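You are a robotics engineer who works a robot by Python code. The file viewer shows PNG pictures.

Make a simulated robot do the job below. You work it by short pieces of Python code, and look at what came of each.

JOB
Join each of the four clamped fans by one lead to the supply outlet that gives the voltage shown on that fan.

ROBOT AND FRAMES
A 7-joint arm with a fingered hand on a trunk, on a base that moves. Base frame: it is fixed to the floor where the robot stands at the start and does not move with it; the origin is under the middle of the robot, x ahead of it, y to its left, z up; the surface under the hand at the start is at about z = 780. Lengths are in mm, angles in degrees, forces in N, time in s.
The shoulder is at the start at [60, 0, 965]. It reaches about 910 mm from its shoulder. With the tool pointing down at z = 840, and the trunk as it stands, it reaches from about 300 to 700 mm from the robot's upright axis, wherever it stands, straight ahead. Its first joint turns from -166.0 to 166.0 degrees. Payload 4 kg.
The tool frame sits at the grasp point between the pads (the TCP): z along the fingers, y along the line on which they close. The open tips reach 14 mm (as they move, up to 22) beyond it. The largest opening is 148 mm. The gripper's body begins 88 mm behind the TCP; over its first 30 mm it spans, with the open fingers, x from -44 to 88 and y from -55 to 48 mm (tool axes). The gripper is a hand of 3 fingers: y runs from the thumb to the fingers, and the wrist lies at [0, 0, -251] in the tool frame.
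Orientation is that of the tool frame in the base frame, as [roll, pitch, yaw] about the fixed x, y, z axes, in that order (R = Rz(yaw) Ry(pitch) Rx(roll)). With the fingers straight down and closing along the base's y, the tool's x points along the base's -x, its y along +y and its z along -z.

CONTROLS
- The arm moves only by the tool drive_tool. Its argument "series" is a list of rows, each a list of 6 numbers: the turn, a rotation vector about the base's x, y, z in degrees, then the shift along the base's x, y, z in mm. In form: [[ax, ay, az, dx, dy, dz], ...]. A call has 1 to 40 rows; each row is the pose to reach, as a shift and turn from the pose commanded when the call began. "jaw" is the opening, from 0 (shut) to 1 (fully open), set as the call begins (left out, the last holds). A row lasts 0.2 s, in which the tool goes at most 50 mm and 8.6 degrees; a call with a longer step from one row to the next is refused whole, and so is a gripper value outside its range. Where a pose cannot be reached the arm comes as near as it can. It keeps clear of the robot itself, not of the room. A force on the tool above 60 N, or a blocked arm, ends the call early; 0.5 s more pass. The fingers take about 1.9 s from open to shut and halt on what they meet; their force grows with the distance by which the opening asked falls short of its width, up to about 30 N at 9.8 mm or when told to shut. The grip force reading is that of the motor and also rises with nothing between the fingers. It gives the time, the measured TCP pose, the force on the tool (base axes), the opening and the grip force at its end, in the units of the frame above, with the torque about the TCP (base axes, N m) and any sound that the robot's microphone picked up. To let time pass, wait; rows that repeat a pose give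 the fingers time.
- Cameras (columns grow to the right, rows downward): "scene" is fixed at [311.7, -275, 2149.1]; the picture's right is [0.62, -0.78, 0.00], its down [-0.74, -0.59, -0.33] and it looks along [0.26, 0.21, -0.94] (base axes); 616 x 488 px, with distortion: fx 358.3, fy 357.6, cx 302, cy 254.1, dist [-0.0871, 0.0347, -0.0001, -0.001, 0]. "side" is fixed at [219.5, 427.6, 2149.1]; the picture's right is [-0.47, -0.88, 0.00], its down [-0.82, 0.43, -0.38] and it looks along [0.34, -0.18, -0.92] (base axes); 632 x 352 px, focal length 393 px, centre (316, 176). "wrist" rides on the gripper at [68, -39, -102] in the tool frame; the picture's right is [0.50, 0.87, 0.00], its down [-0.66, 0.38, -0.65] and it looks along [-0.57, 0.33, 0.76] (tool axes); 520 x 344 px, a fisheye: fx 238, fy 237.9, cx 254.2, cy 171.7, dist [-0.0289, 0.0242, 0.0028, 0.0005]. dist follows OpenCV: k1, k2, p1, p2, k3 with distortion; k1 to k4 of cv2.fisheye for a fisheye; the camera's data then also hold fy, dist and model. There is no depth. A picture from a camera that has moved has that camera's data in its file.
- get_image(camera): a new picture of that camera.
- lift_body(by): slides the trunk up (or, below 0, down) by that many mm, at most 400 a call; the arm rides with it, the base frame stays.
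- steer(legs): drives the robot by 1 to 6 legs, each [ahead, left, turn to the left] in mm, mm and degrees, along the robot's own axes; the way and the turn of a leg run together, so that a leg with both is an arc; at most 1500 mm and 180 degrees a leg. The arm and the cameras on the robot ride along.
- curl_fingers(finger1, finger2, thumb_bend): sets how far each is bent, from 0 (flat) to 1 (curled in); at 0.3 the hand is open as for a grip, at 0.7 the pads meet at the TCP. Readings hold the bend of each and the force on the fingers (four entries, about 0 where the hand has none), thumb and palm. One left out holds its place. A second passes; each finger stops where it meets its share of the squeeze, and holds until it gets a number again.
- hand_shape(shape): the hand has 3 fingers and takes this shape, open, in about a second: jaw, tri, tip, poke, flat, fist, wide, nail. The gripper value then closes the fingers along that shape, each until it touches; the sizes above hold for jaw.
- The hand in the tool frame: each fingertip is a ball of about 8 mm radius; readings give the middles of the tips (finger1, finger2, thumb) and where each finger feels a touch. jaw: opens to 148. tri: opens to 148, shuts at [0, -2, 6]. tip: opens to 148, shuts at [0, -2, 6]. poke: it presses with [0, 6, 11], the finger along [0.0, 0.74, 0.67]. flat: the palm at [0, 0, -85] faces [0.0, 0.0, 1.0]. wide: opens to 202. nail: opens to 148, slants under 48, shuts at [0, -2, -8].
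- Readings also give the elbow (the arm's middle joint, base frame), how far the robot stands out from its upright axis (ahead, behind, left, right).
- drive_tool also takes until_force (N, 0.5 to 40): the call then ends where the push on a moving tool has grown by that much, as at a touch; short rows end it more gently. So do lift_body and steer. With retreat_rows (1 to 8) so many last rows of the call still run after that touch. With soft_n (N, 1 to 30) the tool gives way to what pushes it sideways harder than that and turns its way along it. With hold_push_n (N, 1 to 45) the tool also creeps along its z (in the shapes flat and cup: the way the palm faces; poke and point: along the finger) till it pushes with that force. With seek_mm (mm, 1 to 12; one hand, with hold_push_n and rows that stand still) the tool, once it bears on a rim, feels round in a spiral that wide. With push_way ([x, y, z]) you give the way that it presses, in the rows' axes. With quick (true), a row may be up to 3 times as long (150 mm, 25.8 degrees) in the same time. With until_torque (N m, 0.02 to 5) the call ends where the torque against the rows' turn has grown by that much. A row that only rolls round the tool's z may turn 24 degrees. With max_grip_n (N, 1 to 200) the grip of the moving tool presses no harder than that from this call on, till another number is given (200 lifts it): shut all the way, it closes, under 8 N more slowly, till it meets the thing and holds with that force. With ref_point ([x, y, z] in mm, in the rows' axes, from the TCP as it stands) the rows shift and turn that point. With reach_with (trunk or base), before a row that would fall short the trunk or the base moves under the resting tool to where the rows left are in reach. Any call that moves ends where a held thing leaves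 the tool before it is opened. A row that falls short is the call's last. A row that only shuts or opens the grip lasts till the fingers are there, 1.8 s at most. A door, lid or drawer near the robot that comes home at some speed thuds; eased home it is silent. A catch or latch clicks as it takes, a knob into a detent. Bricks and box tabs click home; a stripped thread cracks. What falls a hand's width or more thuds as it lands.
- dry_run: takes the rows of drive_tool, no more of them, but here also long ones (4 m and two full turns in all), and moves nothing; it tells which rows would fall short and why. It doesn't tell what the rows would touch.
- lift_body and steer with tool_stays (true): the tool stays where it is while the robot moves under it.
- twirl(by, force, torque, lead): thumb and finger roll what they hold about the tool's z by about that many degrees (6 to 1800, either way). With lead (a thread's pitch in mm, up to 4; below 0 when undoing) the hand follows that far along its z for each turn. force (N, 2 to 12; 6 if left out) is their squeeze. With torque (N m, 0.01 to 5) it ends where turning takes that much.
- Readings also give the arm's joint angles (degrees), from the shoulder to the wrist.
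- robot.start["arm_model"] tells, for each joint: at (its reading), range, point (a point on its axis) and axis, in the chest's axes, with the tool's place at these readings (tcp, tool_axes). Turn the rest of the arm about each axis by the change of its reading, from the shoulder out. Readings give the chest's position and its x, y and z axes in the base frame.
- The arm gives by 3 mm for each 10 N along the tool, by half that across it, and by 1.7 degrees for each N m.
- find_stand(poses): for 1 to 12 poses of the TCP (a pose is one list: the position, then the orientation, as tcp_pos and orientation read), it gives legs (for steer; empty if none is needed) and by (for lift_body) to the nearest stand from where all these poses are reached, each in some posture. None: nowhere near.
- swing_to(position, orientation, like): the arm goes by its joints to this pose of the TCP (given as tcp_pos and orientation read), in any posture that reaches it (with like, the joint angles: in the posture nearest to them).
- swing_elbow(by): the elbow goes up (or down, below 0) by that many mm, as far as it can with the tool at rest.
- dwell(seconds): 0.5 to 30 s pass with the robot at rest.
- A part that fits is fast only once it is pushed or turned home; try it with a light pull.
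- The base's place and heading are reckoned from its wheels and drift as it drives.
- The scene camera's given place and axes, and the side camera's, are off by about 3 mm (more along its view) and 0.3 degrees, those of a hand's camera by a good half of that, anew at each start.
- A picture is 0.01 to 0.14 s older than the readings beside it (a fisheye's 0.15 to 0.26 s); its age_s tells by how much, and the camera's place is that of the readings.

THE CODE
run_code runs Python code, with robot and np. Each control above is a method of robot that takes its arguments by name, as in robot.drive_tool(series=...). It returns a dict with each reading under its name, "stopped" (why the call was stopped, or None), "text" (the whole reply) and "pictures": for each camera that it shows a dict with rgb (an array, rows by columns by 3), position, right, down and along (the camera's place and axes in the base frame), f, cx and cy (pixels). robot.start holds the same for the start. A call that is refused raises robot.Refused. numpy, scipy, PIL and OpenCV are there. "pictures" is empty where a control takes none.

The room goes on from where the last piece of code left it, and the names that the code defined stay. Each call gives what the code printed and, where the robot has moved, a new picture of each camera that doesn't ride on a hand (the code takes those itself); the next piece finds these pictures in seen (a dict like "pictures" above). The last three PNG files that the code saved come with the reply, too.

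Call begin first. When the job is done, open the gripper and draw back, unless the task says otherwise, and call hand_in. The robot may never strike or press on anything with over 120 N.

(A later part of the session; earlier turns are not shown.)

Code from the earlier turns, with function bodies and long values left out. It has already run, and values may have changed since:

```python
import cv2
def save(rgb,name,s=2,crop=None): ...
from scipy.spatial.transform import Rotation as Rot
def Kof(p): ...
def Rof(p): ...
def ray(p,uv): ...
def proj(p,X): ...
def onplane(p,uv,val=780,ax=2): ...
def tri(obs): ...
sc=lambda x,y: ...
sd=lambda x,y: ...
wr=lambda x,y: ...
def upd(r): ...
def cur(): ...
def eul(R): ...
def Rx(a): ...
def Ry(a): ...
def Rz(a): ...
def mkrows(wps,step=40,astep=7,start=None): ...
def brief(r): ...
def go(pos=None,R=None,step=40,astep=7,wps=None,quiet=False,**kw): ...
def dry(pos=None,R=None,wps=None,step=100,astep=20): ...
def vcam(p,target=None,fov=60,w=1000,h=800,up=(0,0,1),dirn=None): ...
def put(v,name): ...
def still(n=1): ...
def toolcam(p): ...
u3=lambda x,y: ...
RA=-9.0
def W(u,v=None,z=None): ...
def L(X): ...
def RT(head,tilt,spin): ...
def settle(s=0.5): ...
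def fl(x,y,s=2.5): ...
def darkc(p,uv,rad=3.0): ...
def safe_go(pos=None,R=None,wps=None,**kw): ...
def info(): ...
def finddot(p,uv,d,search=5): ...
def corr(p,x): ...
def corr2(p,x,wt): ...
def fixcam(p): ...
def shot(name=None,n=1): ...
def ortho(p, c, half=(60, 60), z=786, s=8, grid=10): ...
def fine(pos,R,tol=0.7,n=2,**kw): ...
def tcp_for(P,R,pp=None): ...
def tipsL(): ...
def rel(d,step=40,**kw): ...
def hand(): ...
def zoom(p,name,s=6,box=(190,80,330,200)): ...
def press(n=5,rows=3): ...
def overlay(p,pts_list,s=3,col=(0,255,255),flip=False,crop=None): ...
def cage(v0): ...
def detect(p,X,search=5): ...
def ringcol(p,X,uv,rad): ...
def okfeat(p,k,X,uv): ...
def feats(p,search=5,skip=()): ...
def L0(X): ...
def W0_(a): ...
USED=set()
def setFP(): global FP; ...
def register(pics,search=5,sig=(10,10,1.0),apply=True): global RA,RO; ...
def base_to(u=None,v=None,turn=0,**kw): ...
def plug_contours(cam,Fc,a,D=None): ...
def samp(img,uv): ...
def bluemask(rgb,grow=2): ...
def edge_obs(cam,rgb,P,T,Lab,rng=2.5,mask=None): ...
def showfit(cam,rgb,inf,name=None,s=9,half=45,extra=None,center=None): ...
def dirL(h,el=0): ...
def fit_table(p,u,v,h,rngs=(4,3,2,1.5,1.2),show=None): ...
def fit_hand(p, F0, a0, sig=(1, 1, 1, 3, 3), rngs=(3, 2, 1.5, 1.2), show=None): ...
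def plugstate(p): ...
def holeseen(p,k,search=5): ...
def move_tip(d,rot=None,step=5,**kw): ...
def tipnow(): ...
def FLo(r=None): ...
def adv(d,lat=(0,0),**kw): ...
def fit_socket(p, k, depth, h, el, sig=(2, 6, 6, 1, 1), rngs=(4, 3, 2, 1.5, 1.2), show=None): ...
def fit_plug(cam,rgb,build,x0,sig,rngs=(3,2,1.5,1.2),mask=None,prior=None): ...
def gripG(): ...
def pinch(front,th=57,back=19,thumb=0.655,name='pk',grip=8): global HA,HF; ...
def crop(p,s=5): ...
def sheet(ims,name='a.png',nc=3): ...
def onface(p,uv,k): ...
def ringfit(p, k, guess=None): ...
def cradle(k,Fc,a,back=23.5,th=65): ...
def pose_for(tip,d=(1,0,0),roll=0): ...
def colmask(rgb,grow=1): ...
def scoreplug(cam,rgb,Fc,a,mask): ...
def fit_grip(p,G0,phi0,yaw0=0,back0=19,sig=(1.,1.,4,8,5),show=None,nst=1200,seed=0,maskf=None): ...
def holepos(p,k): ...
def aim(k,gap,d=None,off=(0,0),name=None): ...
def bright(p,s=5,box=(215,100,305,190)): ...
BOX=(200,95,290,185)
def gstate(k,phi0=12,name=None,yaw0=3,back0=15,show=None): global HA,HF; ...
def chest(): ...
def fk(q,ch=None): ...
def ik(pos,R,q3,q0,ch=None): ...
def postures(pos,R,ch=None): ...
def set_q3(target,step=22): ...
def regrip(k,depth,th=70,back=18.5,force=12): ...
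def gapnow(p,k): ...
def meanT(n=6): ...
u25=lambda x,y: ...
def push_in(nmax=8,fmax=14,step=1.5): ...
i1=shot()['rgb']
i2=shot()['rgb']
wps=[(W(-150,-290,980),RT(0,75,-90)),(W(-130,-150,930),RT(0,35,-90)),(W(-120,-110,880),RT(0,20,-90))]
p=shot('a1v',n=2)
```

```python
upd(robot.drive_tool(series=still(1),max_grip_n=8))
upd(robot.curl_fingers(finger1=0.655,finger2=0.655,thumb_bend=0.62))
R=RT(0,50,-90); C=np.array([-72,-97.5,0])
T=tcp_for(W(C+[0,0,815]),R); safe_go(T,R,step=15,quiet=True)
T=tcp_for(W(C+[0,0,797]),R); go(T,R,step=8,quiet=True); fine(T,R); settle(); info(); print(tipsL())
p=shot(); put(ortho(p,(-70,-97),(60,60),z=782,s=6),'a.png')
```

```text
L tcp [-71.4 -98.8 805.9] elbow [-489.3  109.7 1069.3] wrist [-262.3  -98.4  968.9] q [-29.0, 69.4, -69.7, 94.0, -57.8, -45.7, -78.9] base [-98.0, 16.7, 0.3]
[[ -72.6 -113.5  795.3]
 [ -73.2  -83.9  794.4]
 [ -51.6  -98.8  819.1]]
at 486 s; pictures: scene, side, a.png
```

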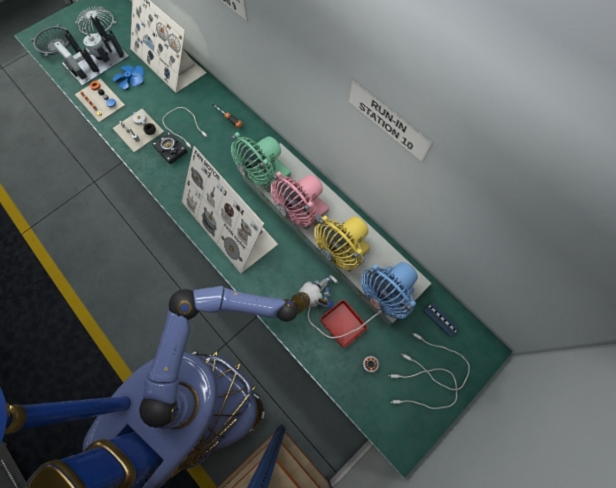

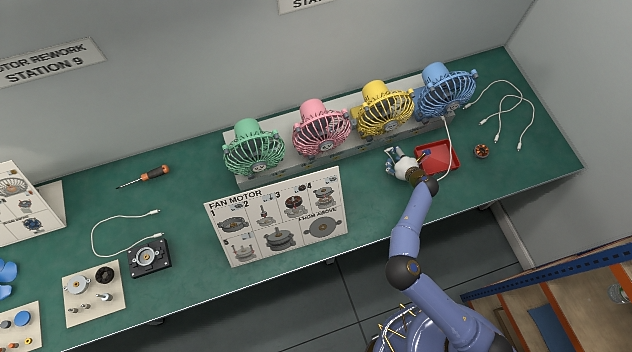

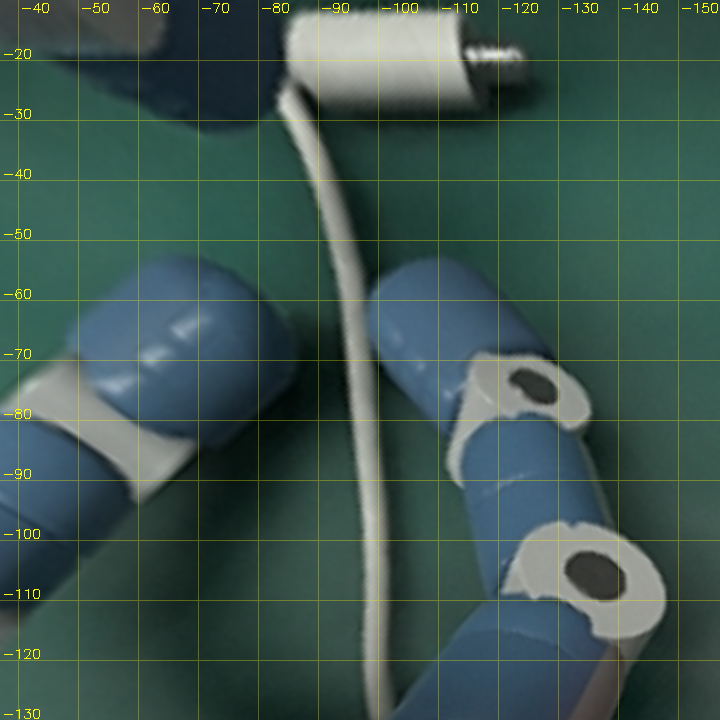

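```python
r=rel([0,1,-12],step=1,until_force=2,quiet=True); print(tipsL()[:2].ravel(),r['stopped'])
for b,dz in [(0.68,-1.5),(0.705,-1.5),(0.72,0)]:
    upd(robot.curl_fingers(finger1=b,finger2=b)); rel([0,0,dz],quiet=True); hand()
print(tipsL()[:2].ravel(),FLo())
rel([-40,3,0],step=4,quiet=True); settle(); hand(); print(tipsL()[:2].ravel(),FLo())
p=shot(); put(np.hstack([ortho(p,(-80,-97),(70,60),z=784,s=4),cv2.resize(p['rgb'],(846,560))]),'a.png')
```

```text
[ -71.1 -111.4  789.7  -72.   -84.2  789.3] stopped in row 11: the force on the tool changed by as much as was asked; the commanded pose now lies on the row's line, as far along as the tool got
tips [[10.4, 6.6, 6.7], [-9.4, 4.9, 6.0], [0.0, -22.9, 6.5]] bend [0.68, 0.68, 0.62] ff [0.3, 0.6, 0.0, 0.0, 0.0, 0.0] gf 0.2 F [1.6, 0.8, 1.2] touch [[12.9, 13.0, 10.8], [-12.8, 11.9, 10.4], None]
tips [[7.8, 4.3, 5.9], [-6.7, 4.1, 6.3], [0.0, -22.9, 6.5]] bend [0.7, 0.7, 0.62] ff [1.0, 0.9, 0.0, 0.1, 0.0, 0.0] gf 0.5 F [-1.6, 0.0, 1.8] touch [[9.1, 11.0, 11.1], [-10.3, 10.4, 11.6], None]
tips [[7.0, 2.0, 4.9], [-7.5, 2.1, 5.1], [0.0, -22.9, 6.5]] bend [0.71, 0.71, 0.62] ff [0.0, 0.0, 0.1, 0.0, 0.0, 0.1] gf 0.0 F [0.3, 0.0, -0.5] touch None
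[ -68.6 -102.4  790.   -68.5  -87.9  789.8] [ 0.2  0.3 -0.2]
tips [[7.0, 2.0, 4.9], [-7.5, 2.1, 5.1], [0.0, -22.9, 6.5]] bend [0.71, 0.71, 0.62] ff [0.0, 0.0, 0.0, 0.1, 0.0, 0.0] gf 0.0 F [0.3, -0.6, 0.1] touch None
[-107.2 -101.   791.  -107.1  -86.5  790.8] [-0.3 -0.1  0.4]
at 496 s; pictures: scene, side, a.png
```

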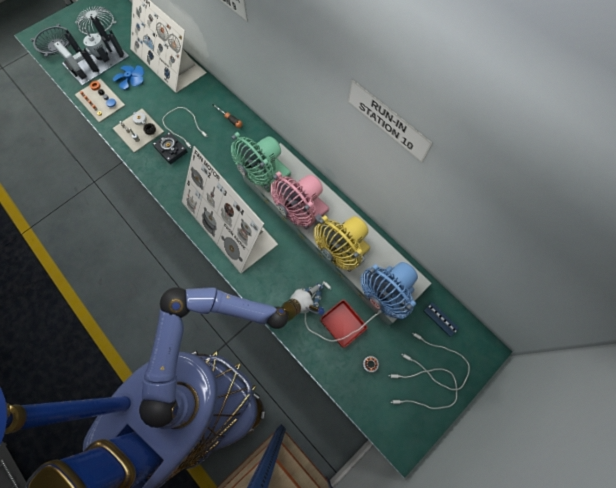

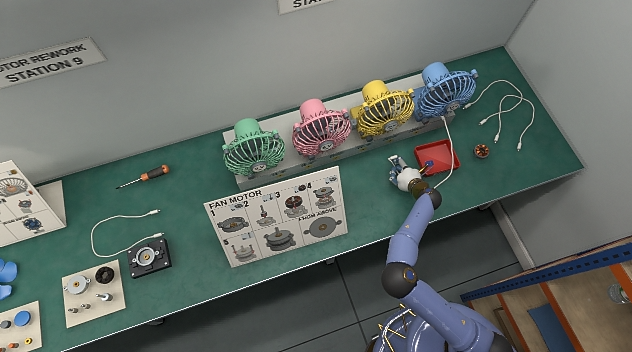

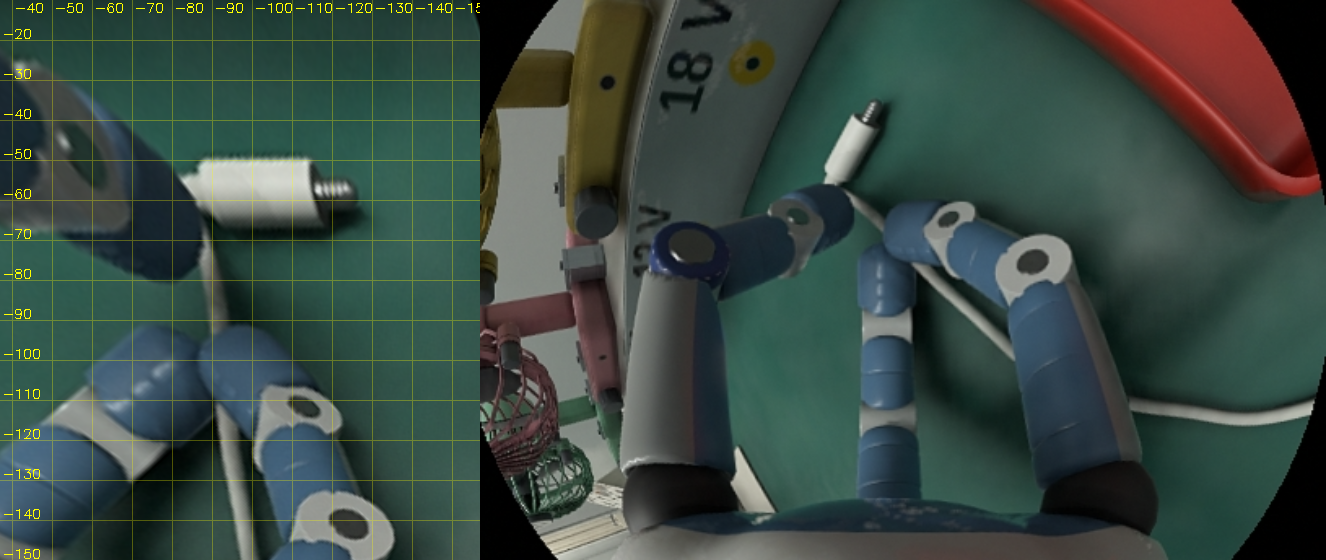

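```python
rel([0,0,-1],quiet=True)
rel([-68,30,0],step=4,quiet=True); settle(); hand(); print(tipsL()[:2].ravel(),FLo())
upd(robot.curl_fingers(finger1=0.655,finger2=0.655))
rel([0,0,50],step=8,quiet=True); settle()
p=shot(); put(np.hstack([ortho(p,(-130,-80),(70,60),z=786,s=4),cv2.resize(p['rgb'],(846,560))]),'a.png')
```

```text
tips [[7.0, 2.0, 4.9], [-7.5, 2.1, 5.1], [0.0, -22.9, 6.5]] bend [0.71, 0.71, 0.62] ff [0.1, 0.1, 0.0, 0.0, 0.0, 0.0] gf 0.1 F [0.2, 0.3, -0.5] touch None
[-178.1  -70.2  789.3 -178.   -55.7  789.1] [ 0.2 -0.   0.3]
at 504 s; pictures: scene, side, a.png
```

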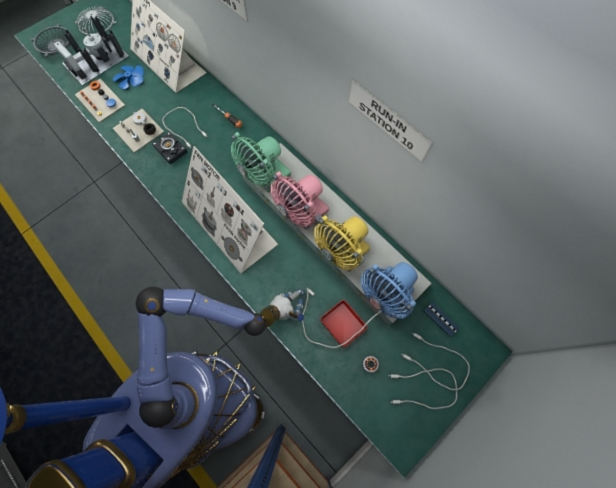

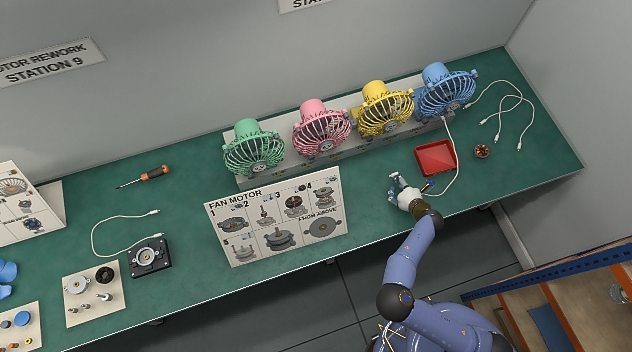

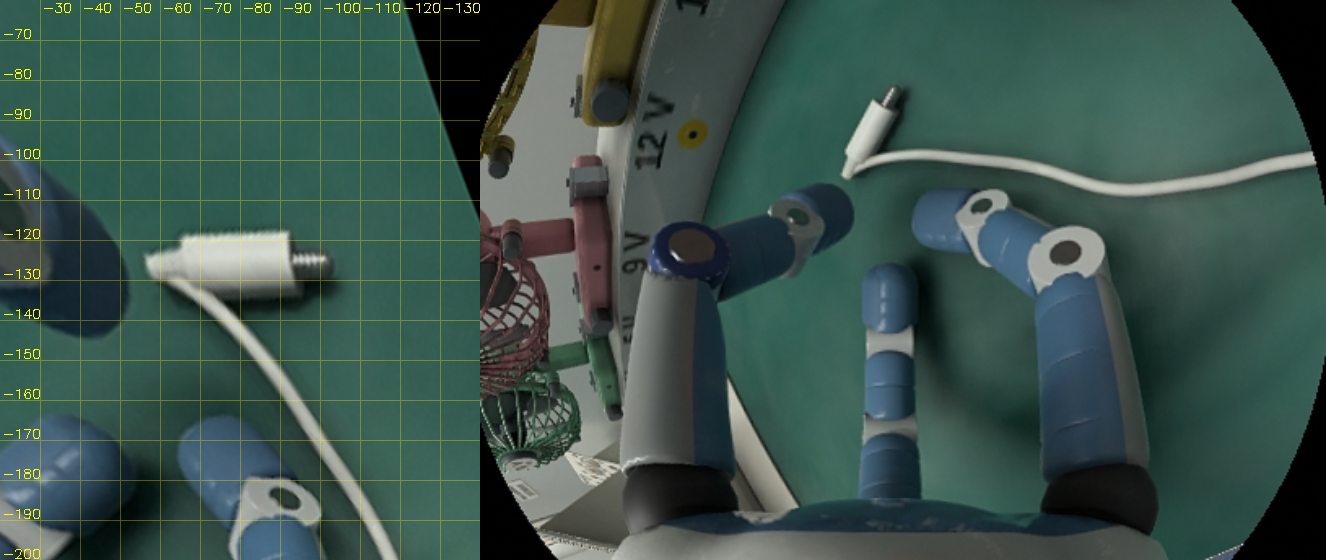

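```python
x,inf=fit_table(p,-126,-92,-88)
safe_go(wps=[(W(-160,-80,900),RT(0,25,-90)),(W(-150,-80,900),RT(60,0,0))],quiet=True)
upd(robot.hand_shape(shape='nail')); upd(robot.drive_tool(series=still(8),jaw=0.19,max_grip_n=8))
safe_go(wps=[(W(-140,-85,880),RT(-10,0,0)),(W(-126,-95,840),RT(x[2],0,0))],quiet=True); settle(); info(); hand()
p=shot(n=2); x,inf=fit_table(p,*x); put(np.hstack([ortho(p,(-130,-80),(70,60),z=786,s=4),cv2.resize(p['rgb'],(846,560))]),'a.png'); print(tipsL())
```

```text
table fit: front [-126.4, -91.8, -87.3] 58 0.31
L tcp [-127.5  -95.2  840.1] elbow [-439.4  -13.  1043. ] wrist [-127.1  -94.3 1091.1] q [-5.7, 75.3, -81.2, 36.0, -105.9, -96.8, 156.4] base [-98.0, 16.7, 0.3]
tips [[18.6, 10.9, -8.3], [-18.6, 11.3, -8.6], [0.2, -22.3, -8.5]] bend [0.68, 0.67, 0.56] ff [0.0, 0.0, 0.0, 0.0, 0.0, 0.1] gf 0.1 F [-0.4, -1.2, -0.1] touch None
table fit: front [-126.1, -93.1, -86.8] 69 0.25
[[-117.4  -76.1  848.3]
 [-115.4 -113.3  848.7]
 [-149.8  -95.9  848.6]]
at 517 s; pictures: scene, side, a.png
```

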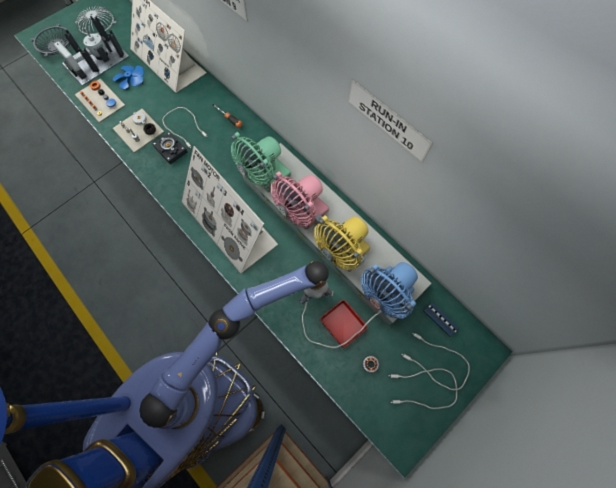

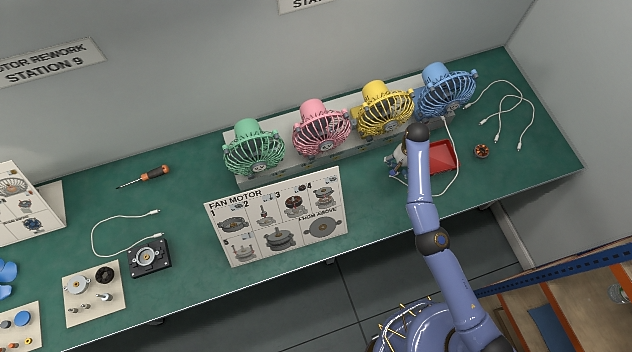

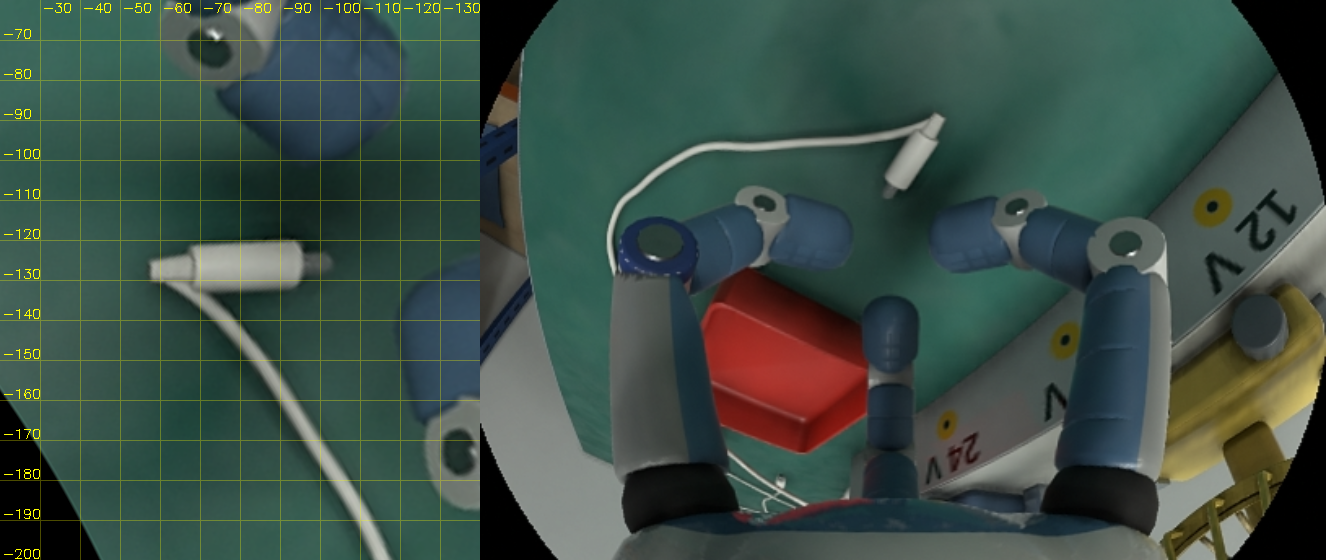

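```python
NP=np.array([0,-4.5,0.])
R=RT(x[2],0,0); a=dirL(x[2]); Cg=np.array([x[0],x[1],0])-15*a
T=tcp_for(W(Cg+21*a+[0,0,795]),R,NP); go(T,R,step=8,quiet=True); fine(T,R)
r=rel([0,0,-20],step=1.5,until_force=2,quiet=True); print(r['stopped'],L(cur()[0])); rel([0,0,1.5],quiet=True); settle()
rel(-21*a,step=2,quiet=True); settle(); hand(); print(tipsL())
p=shot(n=2); x2,inf=fit_table(p,*x); put(np.hstack([ortho(p,(-130,-80),(70,60),z=786,s=4),cv2.resize(p['rgb'],(846,560))]),'a.png')
```

```text
stopped in row 13: the force on the tool changed by as much as was asked; the commanded pose now lies on the row's line, as far along as the tool got [-118.3  -98.8  778.9]
tips [[18.6, 10.9, -8.3], [-18.6, 11.3, -8.6], [0.2, -22.3, -8.5]] bend [0.68, 0.67, 0.56] ff [0.1, 0.1, 0.0, 0.0, 0.0, 0.0] gf 0.0 F [0.4, 0.5, -0.2] touch None
[[-110.2  -58.9  790.1]
 [-107.6  -96.1  790.3]
 [-142.3  -79.3  790.2]]
table fit: front [-124.1, -93.6, -86.9] 44 0.25
at 527 s; pictures: scene, side, a.png
```

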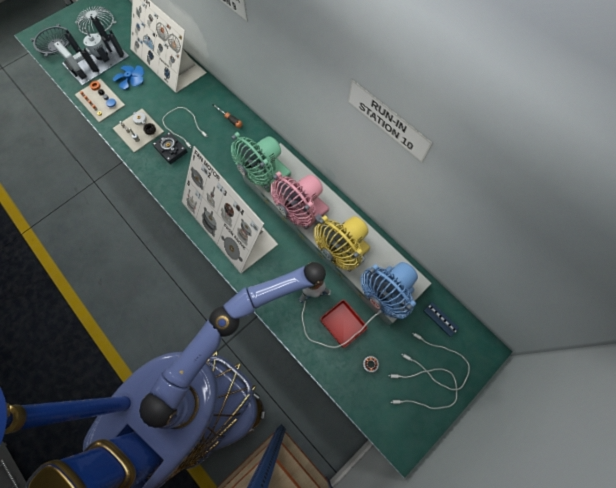

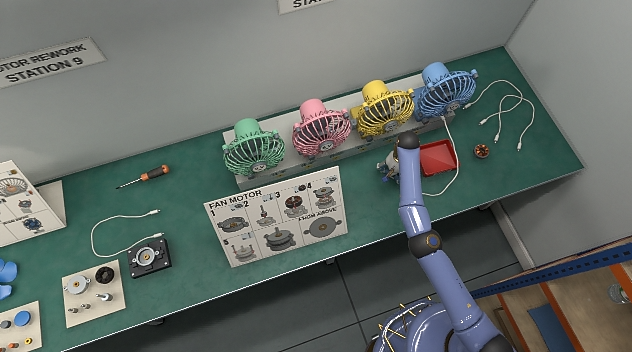

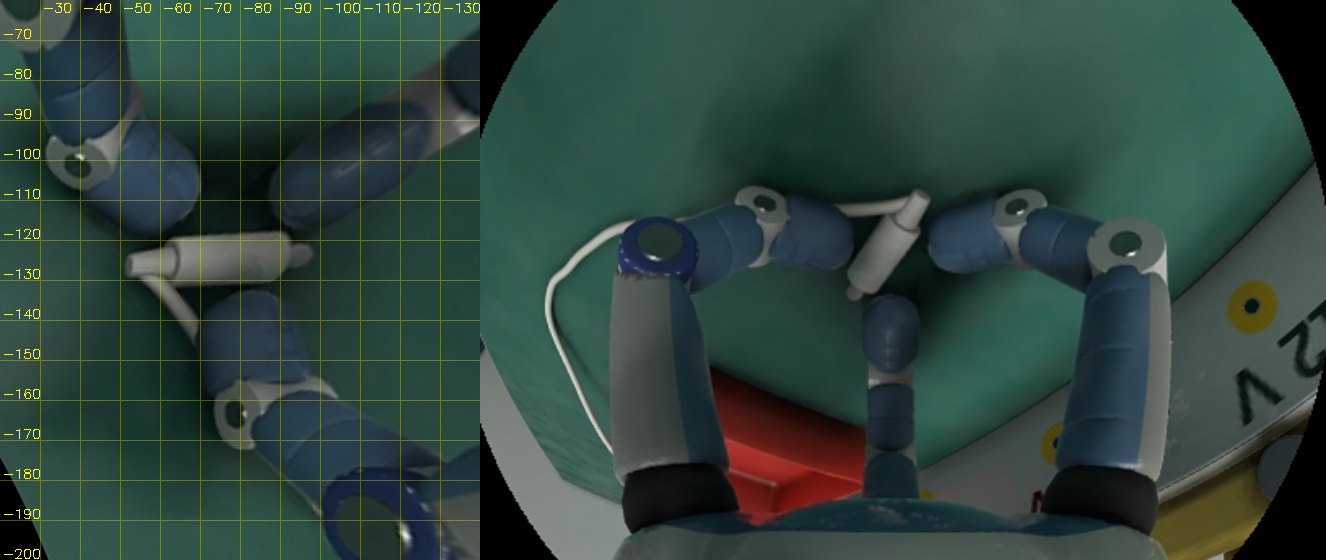

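```python
rel([0,2.5,0],quiet=True)
r=rel([0,0,-6],step=1,until_force=3,quiet=True)
upd(robot.drive_tool(series=still(8),jaw=0,max_grip_n=5,hold_push_n=3)); hand()
rel([0,0,24],step=6,quiet=True); settle(); hand()
p=shot(n=2); put(np.hstack([bright(p,box=BOX),cv2.resize(p['rgb'],(680,450))]),'a.png')
```

```text
tips [[10.3, 6.8, -10.0], [-11.1, 7.0, -8.1], [0.1, -15.7, -9.2]] bend [0.73, 0.73, 0.59] ff [2.3, 3.7, 0.0, 0.0, 6.0, 0.0] gf 4.8 F [-0.7, -0.4, 2.9] touch [[8.8, 1.4, -9.1], [-6.7, 2.7, -8.1], [-0.3, -11.1, -6.1]]
tips [[9.8, 6.8, -9.3], [-10.6, 8.1, -8.7], [-0.7, -15.3, -6.9]] bend [0.73, 0.73, 0.59] ff [1.8, 2.4, 0.0, 0.0, 3.6, 0.1] gf 3.2 F [0.0, -0.2, 0.5] touch [[8.6, 0.9, -8.1], [-7.0, 2.8, -7.7], [0.7, -9.4, -7.6]]
at 534 s; pictures: scene, side, a.png
```

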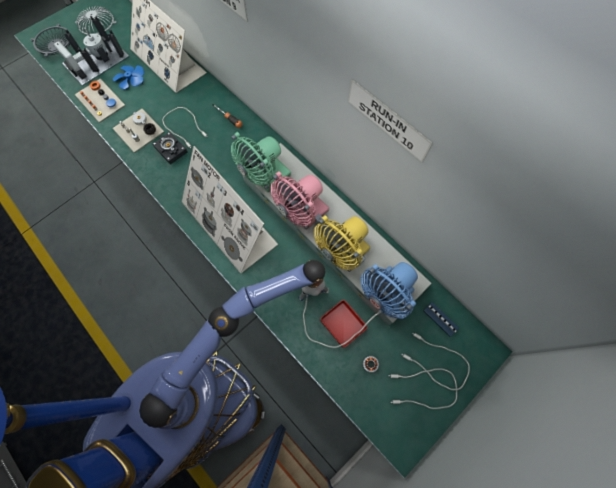

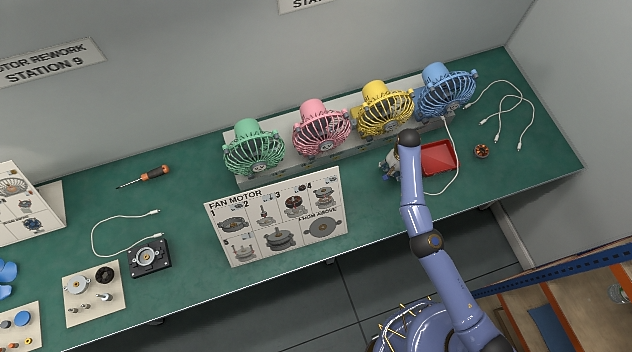

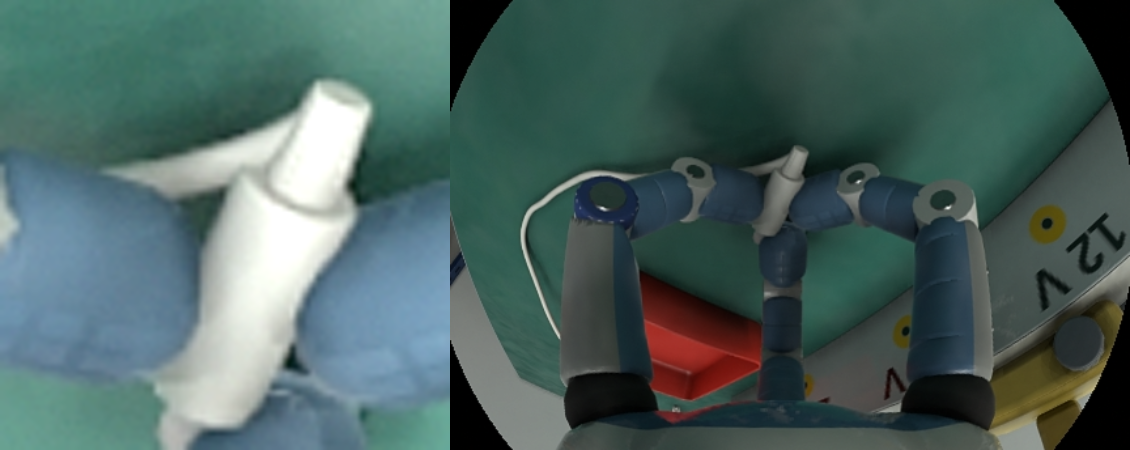

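```python
wps=[(W(-180,-110,860),RT(-50,0,0)),(W(-235,-170,930),RT(0,0,0)),(W(-240,-180,1040),RT(0,0,0))]
dry(wps=wps)
safe_go(wps=wps,step=15,astep=5); settle(); hand(); info()
p=shot(); put(p['rgb'],'a.png')
```

```text
every row is in reach
fingertips at the last pose, as now bent (base frame): [[451.0, -177.0, 1050.0], [472.0, -179.0, 1050.0], [457.0, -201.0, 1049.0]]
t 539.4 pos [460.6, -187.1, 1040.4] ori [180.0, 0.4, 170.9] F [-1.3, -0.5, -1.0] w 13.1 gf 3.5 stop: None
tips [[9.8, 6.8, -9.3], [-10.6, 8.1, -8.7], [-0.7, -15.3, -6.9]] bend [0.73, 0.73, 0.59] ff [1.6, 2.4, 0.0, 0.0, 3.6, 0.1] gf 3.4 F [0.8, 0.0, -0.5] touch [[9.8, 1.4, -7.9], [-7.0, 2.4, -8.1], [-0.3, -10.1, -7.9]]
L tcp [-239.8 -181.2 1040. ] elbow [-496.5  -23.7 1169.6] wrist [-241.5 -181.2 1291. ] q [-6.6, 51.5, -81.9, 49.6, -125.0, -108.3, 53.0] base [-98.0, 16.7, 0.3]
at 540 s; pictures: scene, side, a.png
```

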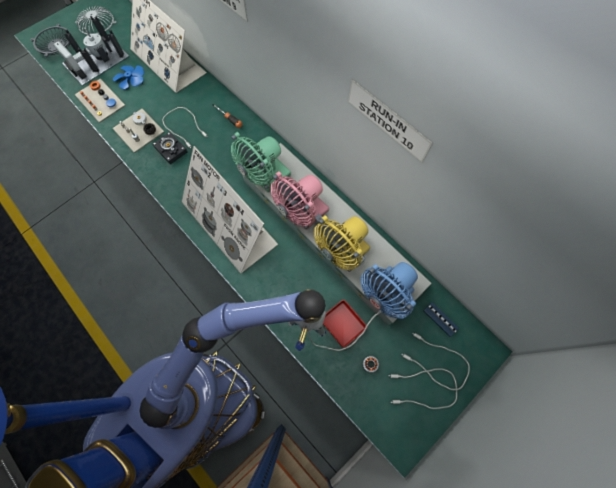

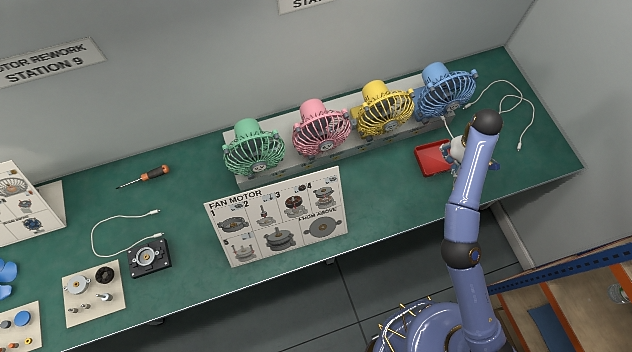

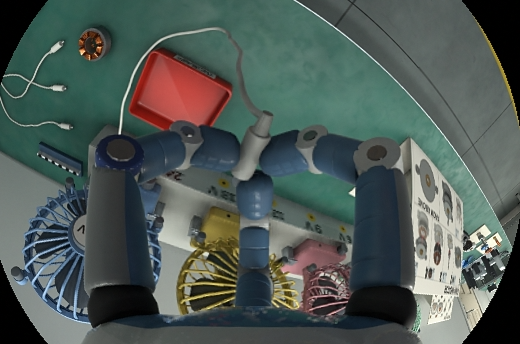

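```python
r=upd(robot.lift_body(by=90)); brief(r); info()
wps=[(W(-200,-80,1120),RT(0,0,0)),(W(-170,20,1050),RT(0,0,0)),(W(-150,50,960),RT(0,0,0))]
safe_go(wps=wps,step=15,astep=5); settle(); hand(); info()
p=shot(); put(p['rgb'],'a.png')
```

```text
t 541.7 pos [460.3, -185.9, 1130.4] ori [180.0, 0.4, 170.9] F [0.9, 0.5, 0.2] w 13.0 gf 3.8 stop: None
L tcp [-240.3 -180.  1130.4] elbow [-494.2  -25.4 1253.5] wrist [-242.  -180.  1381.4] q [-6.6, 51.9, -82.8, 49.4, -124.1, -108.7, 52.8] base [-98.0, 16.7, 0.3]
t 547.1 pos [584.5, 27.4, 959.0] ori [179.9, 0.0, 171.0] F [-0.7, -0.2, -0.5] w 13.0 gf 3.8 stop: None
tips [[9.8, 6.8, -9.3], [-9.7, 7.3, -8.9], [-0.7, -15.3, -6.9]] bend [0.73, 0.73, 0.59] ff [1.6, 2.5, 0.0, 0.2, 3.5, 0.0] gf 3.9 F [-0.7, 0.6, 0.4] touch [[8.9, 0.7, -6.9], [-6.7, 2.9, -8.5], [1.1, -9.4, -6.7]]
L tcp [-150.5   50.   959.3] elbow [-470.6   69.5 1159.1] wrist [-150.5   49.6 1210.3] q [-21.0, 69.5, -75.2, 40.7, -114.2, -96.3, 80.6] base [-98.0, 16.7, 0.3]
at 548 s; pictures: scene, side, a.png
```

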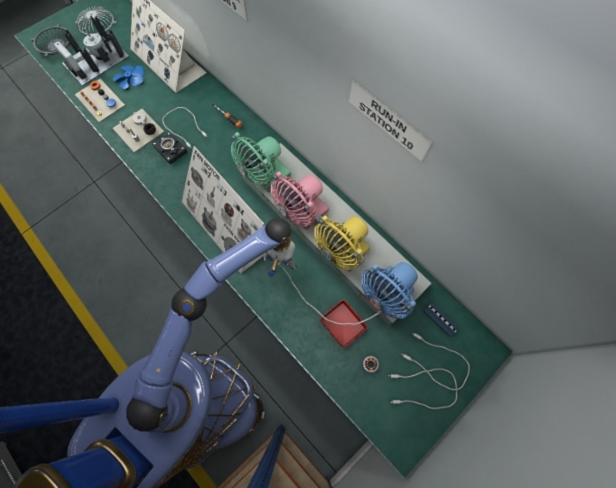

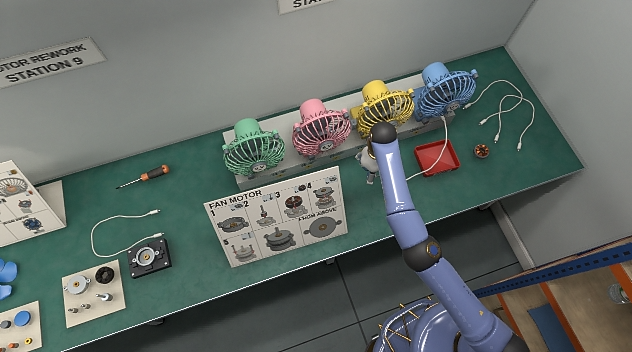

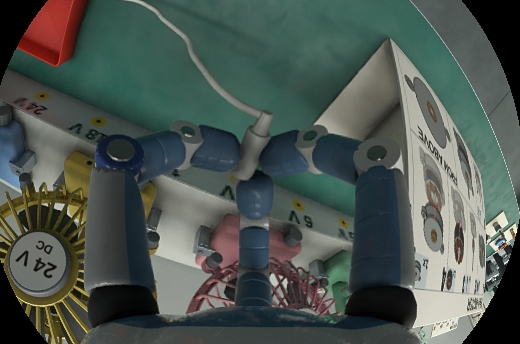

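```python
def nail_place(u,v,h,z0=800):
    R=RT(h,0,0); T=tcp_for(W(u,v,z0),R,NP); safe_go(T,R,step=12,astep=5,quiet=True); settle()
    r=rel([0,0,-(z0-775)],step=1.5,until_force=2,quiet=True); print(r['stopped'] is not None,L(cur()[0]))
    upd(robot.drive_tool(series=still(5),jaw=0.17)); rel([0,0,50],step=8,quiet=True); settle()
rel([10,-30,0],step=10,quiet=True)
r=upd(robot.lift_body(by=-90)); info()
nail_place(-122,0,0); info()
p=shot(n=2); x,inf=fit_table(p,-108,0,0); put(np.hstack([ortho(p,(-130,0),(70,60),z=786,s=4),cv2.resize(p['rgb'],(846,560))]),'a.png')
```

```text
L tcp [-137.2   19.9  871.2] elbow [-457.3   39.7 1062.1] wrist [-137.2   19.5 1122.2] q [-15.2, 70.6, -74.9, 34.8, -113.1, -97.6, 80.4] base [-98.0, 16.7, 0.3]
True [-121.4    4.2  782.8]
L tcp [-122.3    4.   833.6] elbow [-444.    17.5 1042.5] wrist [-122.3    3.6 1084.6] q [-10.7, 74.7, -73.2, 29.4, -111.8, -95.4, 81.0] base [-98.0, 16.7, 0.3]
table fit: front [-105.7, 0.4, 5.2] 21 0.37
at 560 s; pictures: scene, side, a.png
```

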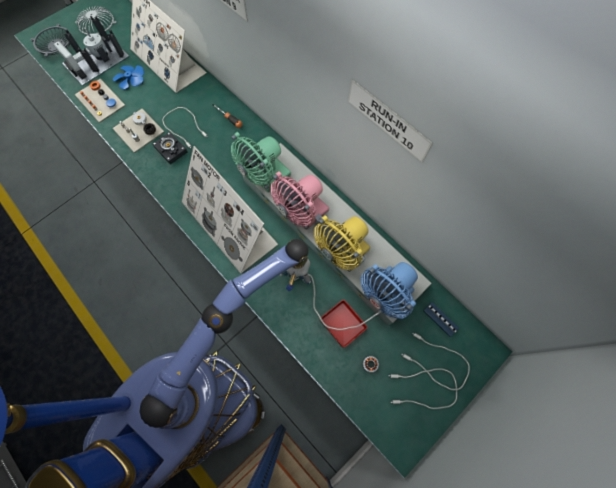

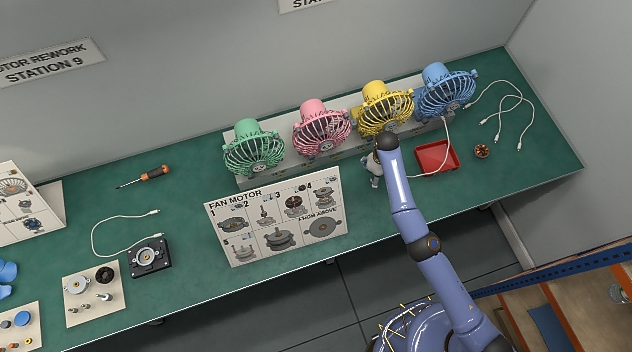

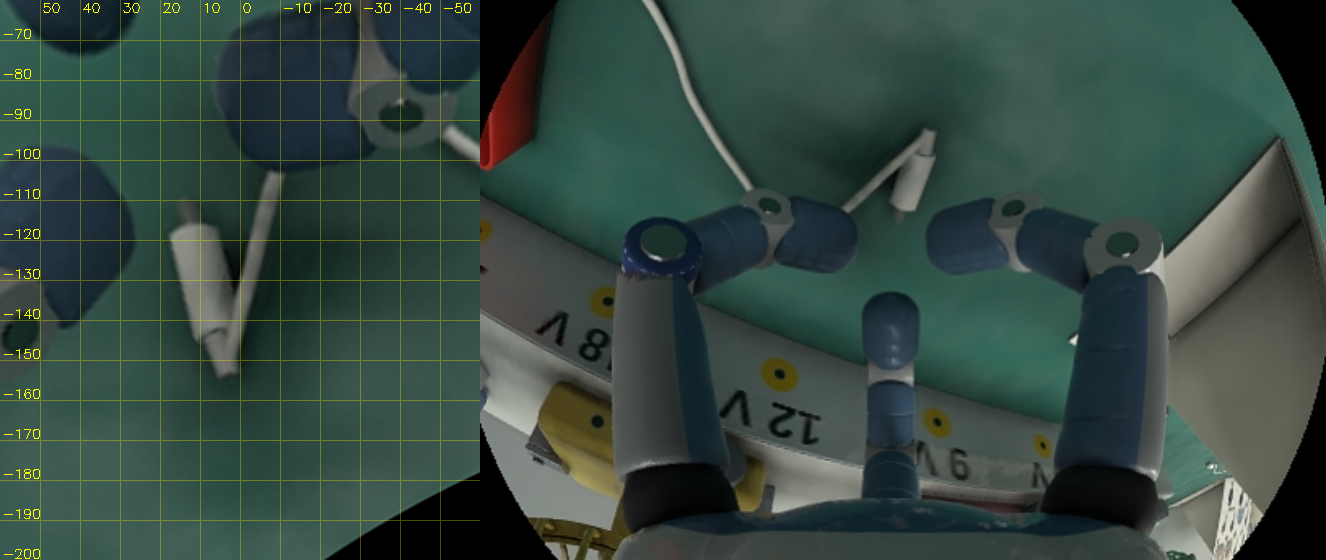

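```python
upd(robot.drive_tool(series=still(3),jaw=0))
safe_go(W(-75,-40,860),RT(0,22,0),step=10,astep=4,quiet=True); settle(); info(); print(tipsL())
p=shot(n=2); x,inf=fit_table(p,-117,11.5,13); put(np.hstack([ortho(p,(-130,-60),(100,100),z=783,s=3.5,grid=20),cv2.resize(p['rgb'],(1058,700))]),'a.png')
```

```text
L tcp [-74.1 -40.7 858.7] elbow [-473.    71.6 1079.5] wrist [-169.   -40.1 1091.1] q [-21.9, 68.3, -75.7, 59.5, -106.0, -69.6, 62.5] base [-98.0, 16.7, 0.3]
[[-83.  -36.8 863.5]
 [-70.7 -36.2 867.2]
 [-77.5 -49.  865.4]]
table fit: front [-118.1, 10.2, 13.4] 66 0.25
at 564 s; pictures: scene, side, a.png
```

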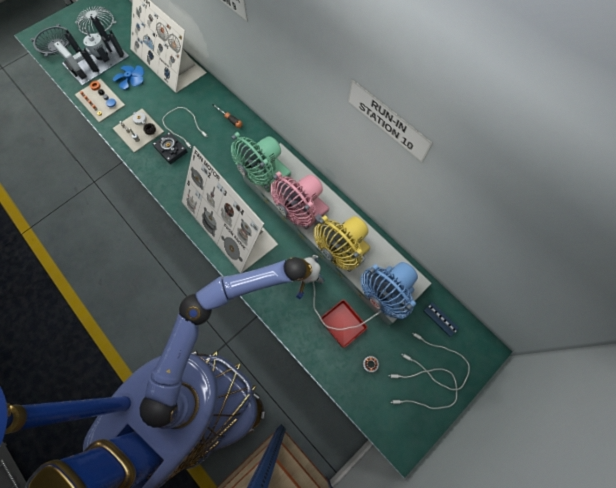

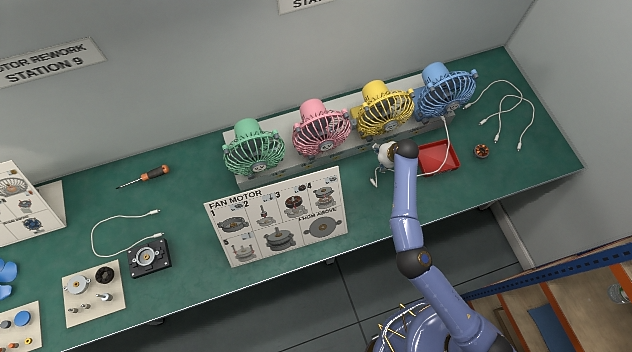

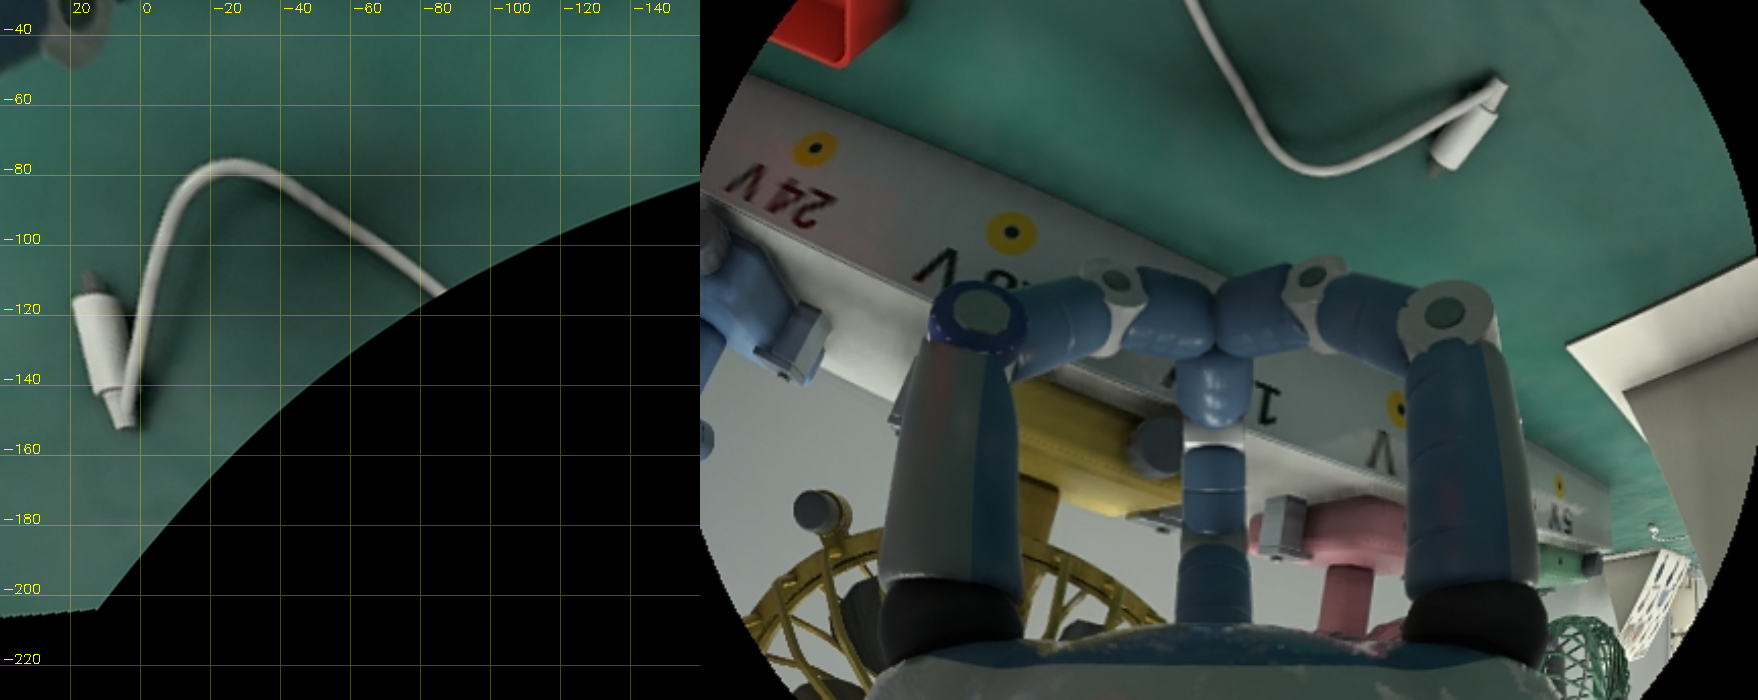

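```python
J=np.array([-151.,4,0]); BL=np.array([0,-1,-8.])
R=RT(0,4,0)
def arc(a,r=70): return J+r*dirL(a)
T=tcp_for(W(arc(10)+[0,0,803]),R,BL); safe_go(T,R,step=10,astep=4,quiet=True); fine(T,R)
r=rel([0,0,-20],step=1.5,until_force=1.5,quiet=True); rel([0,0,.6],quiet=True); settle(); print(tipsL(),FLo())
z=L(cur()[0]+R@BL)[2]
wps=[(tcp_for(W(arc(a,rr)+[0,0,z]),R,BL),R) for a,rr in[(-10,68),(-30,62),(-50,58),(-70,56),(-90,56),(-110,56),(-125,56)]]
go(wps=wps,step=6,until_force=4); print(tipsL())
rel([0,0,50],step=10,quiet=True); settle()
p=shot(n=2); put(np.hstack([ortho(p,(-150,-40),(100,100),z=783,s=3.5,grid=20),cv2.resize(p['rgb'],(1058,700))]),'a.png')
```

```text
DRY: would fall short: row 8, 9 (row 8: the arm is stretched; short by 4.0 mm and 1.0 degrees; no clear posture reaches the last pose from here; it does with the base 100.0 mm ahead and 0.0 to the left; it does with the tool turned by [-2.0, -15.0, 0.0] degrees about the base axes; with reach_with the robot looks for a place from which the rows are in reach)
fingertips at the last pose, as now bent (base frame): [[640.0, -10.0, 802.0], [653.0, -12.0, 803.0], [645.0, -23.0, 803.0]]
Traceback (most recent call last):
  File "code106", line 4, in <module>
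    T=tcp_for(W(arc(10)+[0,0,803]),R,BL); safe_go(T,R,step=10,astep=4,quiet=True); fine(T,R)
                                          ~~~~~~~^^^^^^^^^^^^^^^^^^^^^^^^^^^^^^^^
  File "code12", line 7, in safe_go
    print('DRY:',d['text']); raise RuntimeError('not reachable')
                             ^^^^^^^^^^^^^^^^^^^^^^^^^^^^^^^^^^^
RuntimeError: not reachable
at 564 s; pictures: scene, side
```

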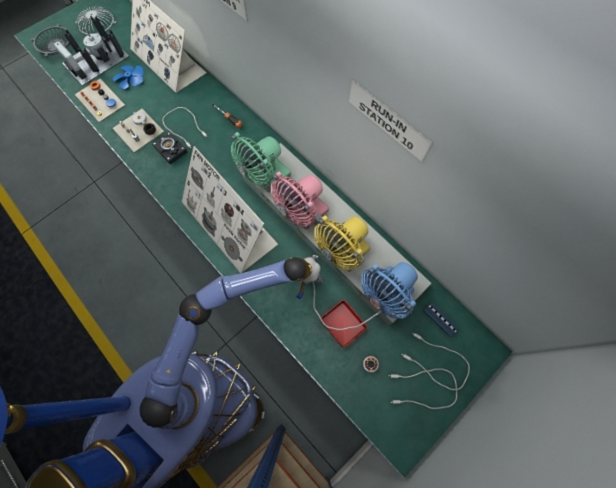

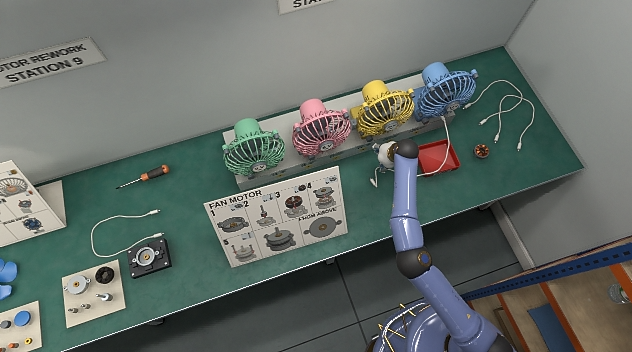

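```python
R=Rot.from_rotvec(Rz(RA)@np.radians([5,0,0])).as_matrix()@RT(0,9,0)
T=tcp_for(W(arc(10)+[0,0,803]),R,BL); safe_go(T,R,step=10,astep=4,quiet=True); fine(T,R)
r=rel([0,0,-20],step=1.5,until_force=1.5,quiet=True); rel([0,0,.6],quiet=True); settle(); print(tipsL(),FLo())
z=L(cur()[0]+R@BL)[2]
wps=[(tcp_for(W(arc(a,rr)+[0,0,z]),R,BL),R) for a,rr in[(-10,68),(-30,62),(-50,58),(-70,56),(-90,56),(-110,56),(-125,56)]]
go(wps=wps,step=6,until_force=4); print(tipsL())
rel([0,0,50],step=10,quiet=True); settle()
p=shot(n=2); put(np.hstack([ortho(p,(-150,-40),(100,100),z=783,s=3.5,grid=20),cv2.resize(p['rgb'],(1058,700))]),'a.png')
```

```text
[[-89.6  21.  788.1]
 [-77.6  21.  788.9]
 [-82.6   9.7 786.9]] [-0.1 -0.   0.7]
t 577.7 pos [539.6, -58.0, 783.2] ori [174.5, 9.0, 169.9] F [0.1, -1.1, -0.1] w 0.0 gf 5.4 stop: None
[[-189.8  -38.   790.6]
 [-177.8  -38.   791.4]
 [-182.8  -49.3  789.2]]
at 580 s; pictures: scene, side, a.png
```

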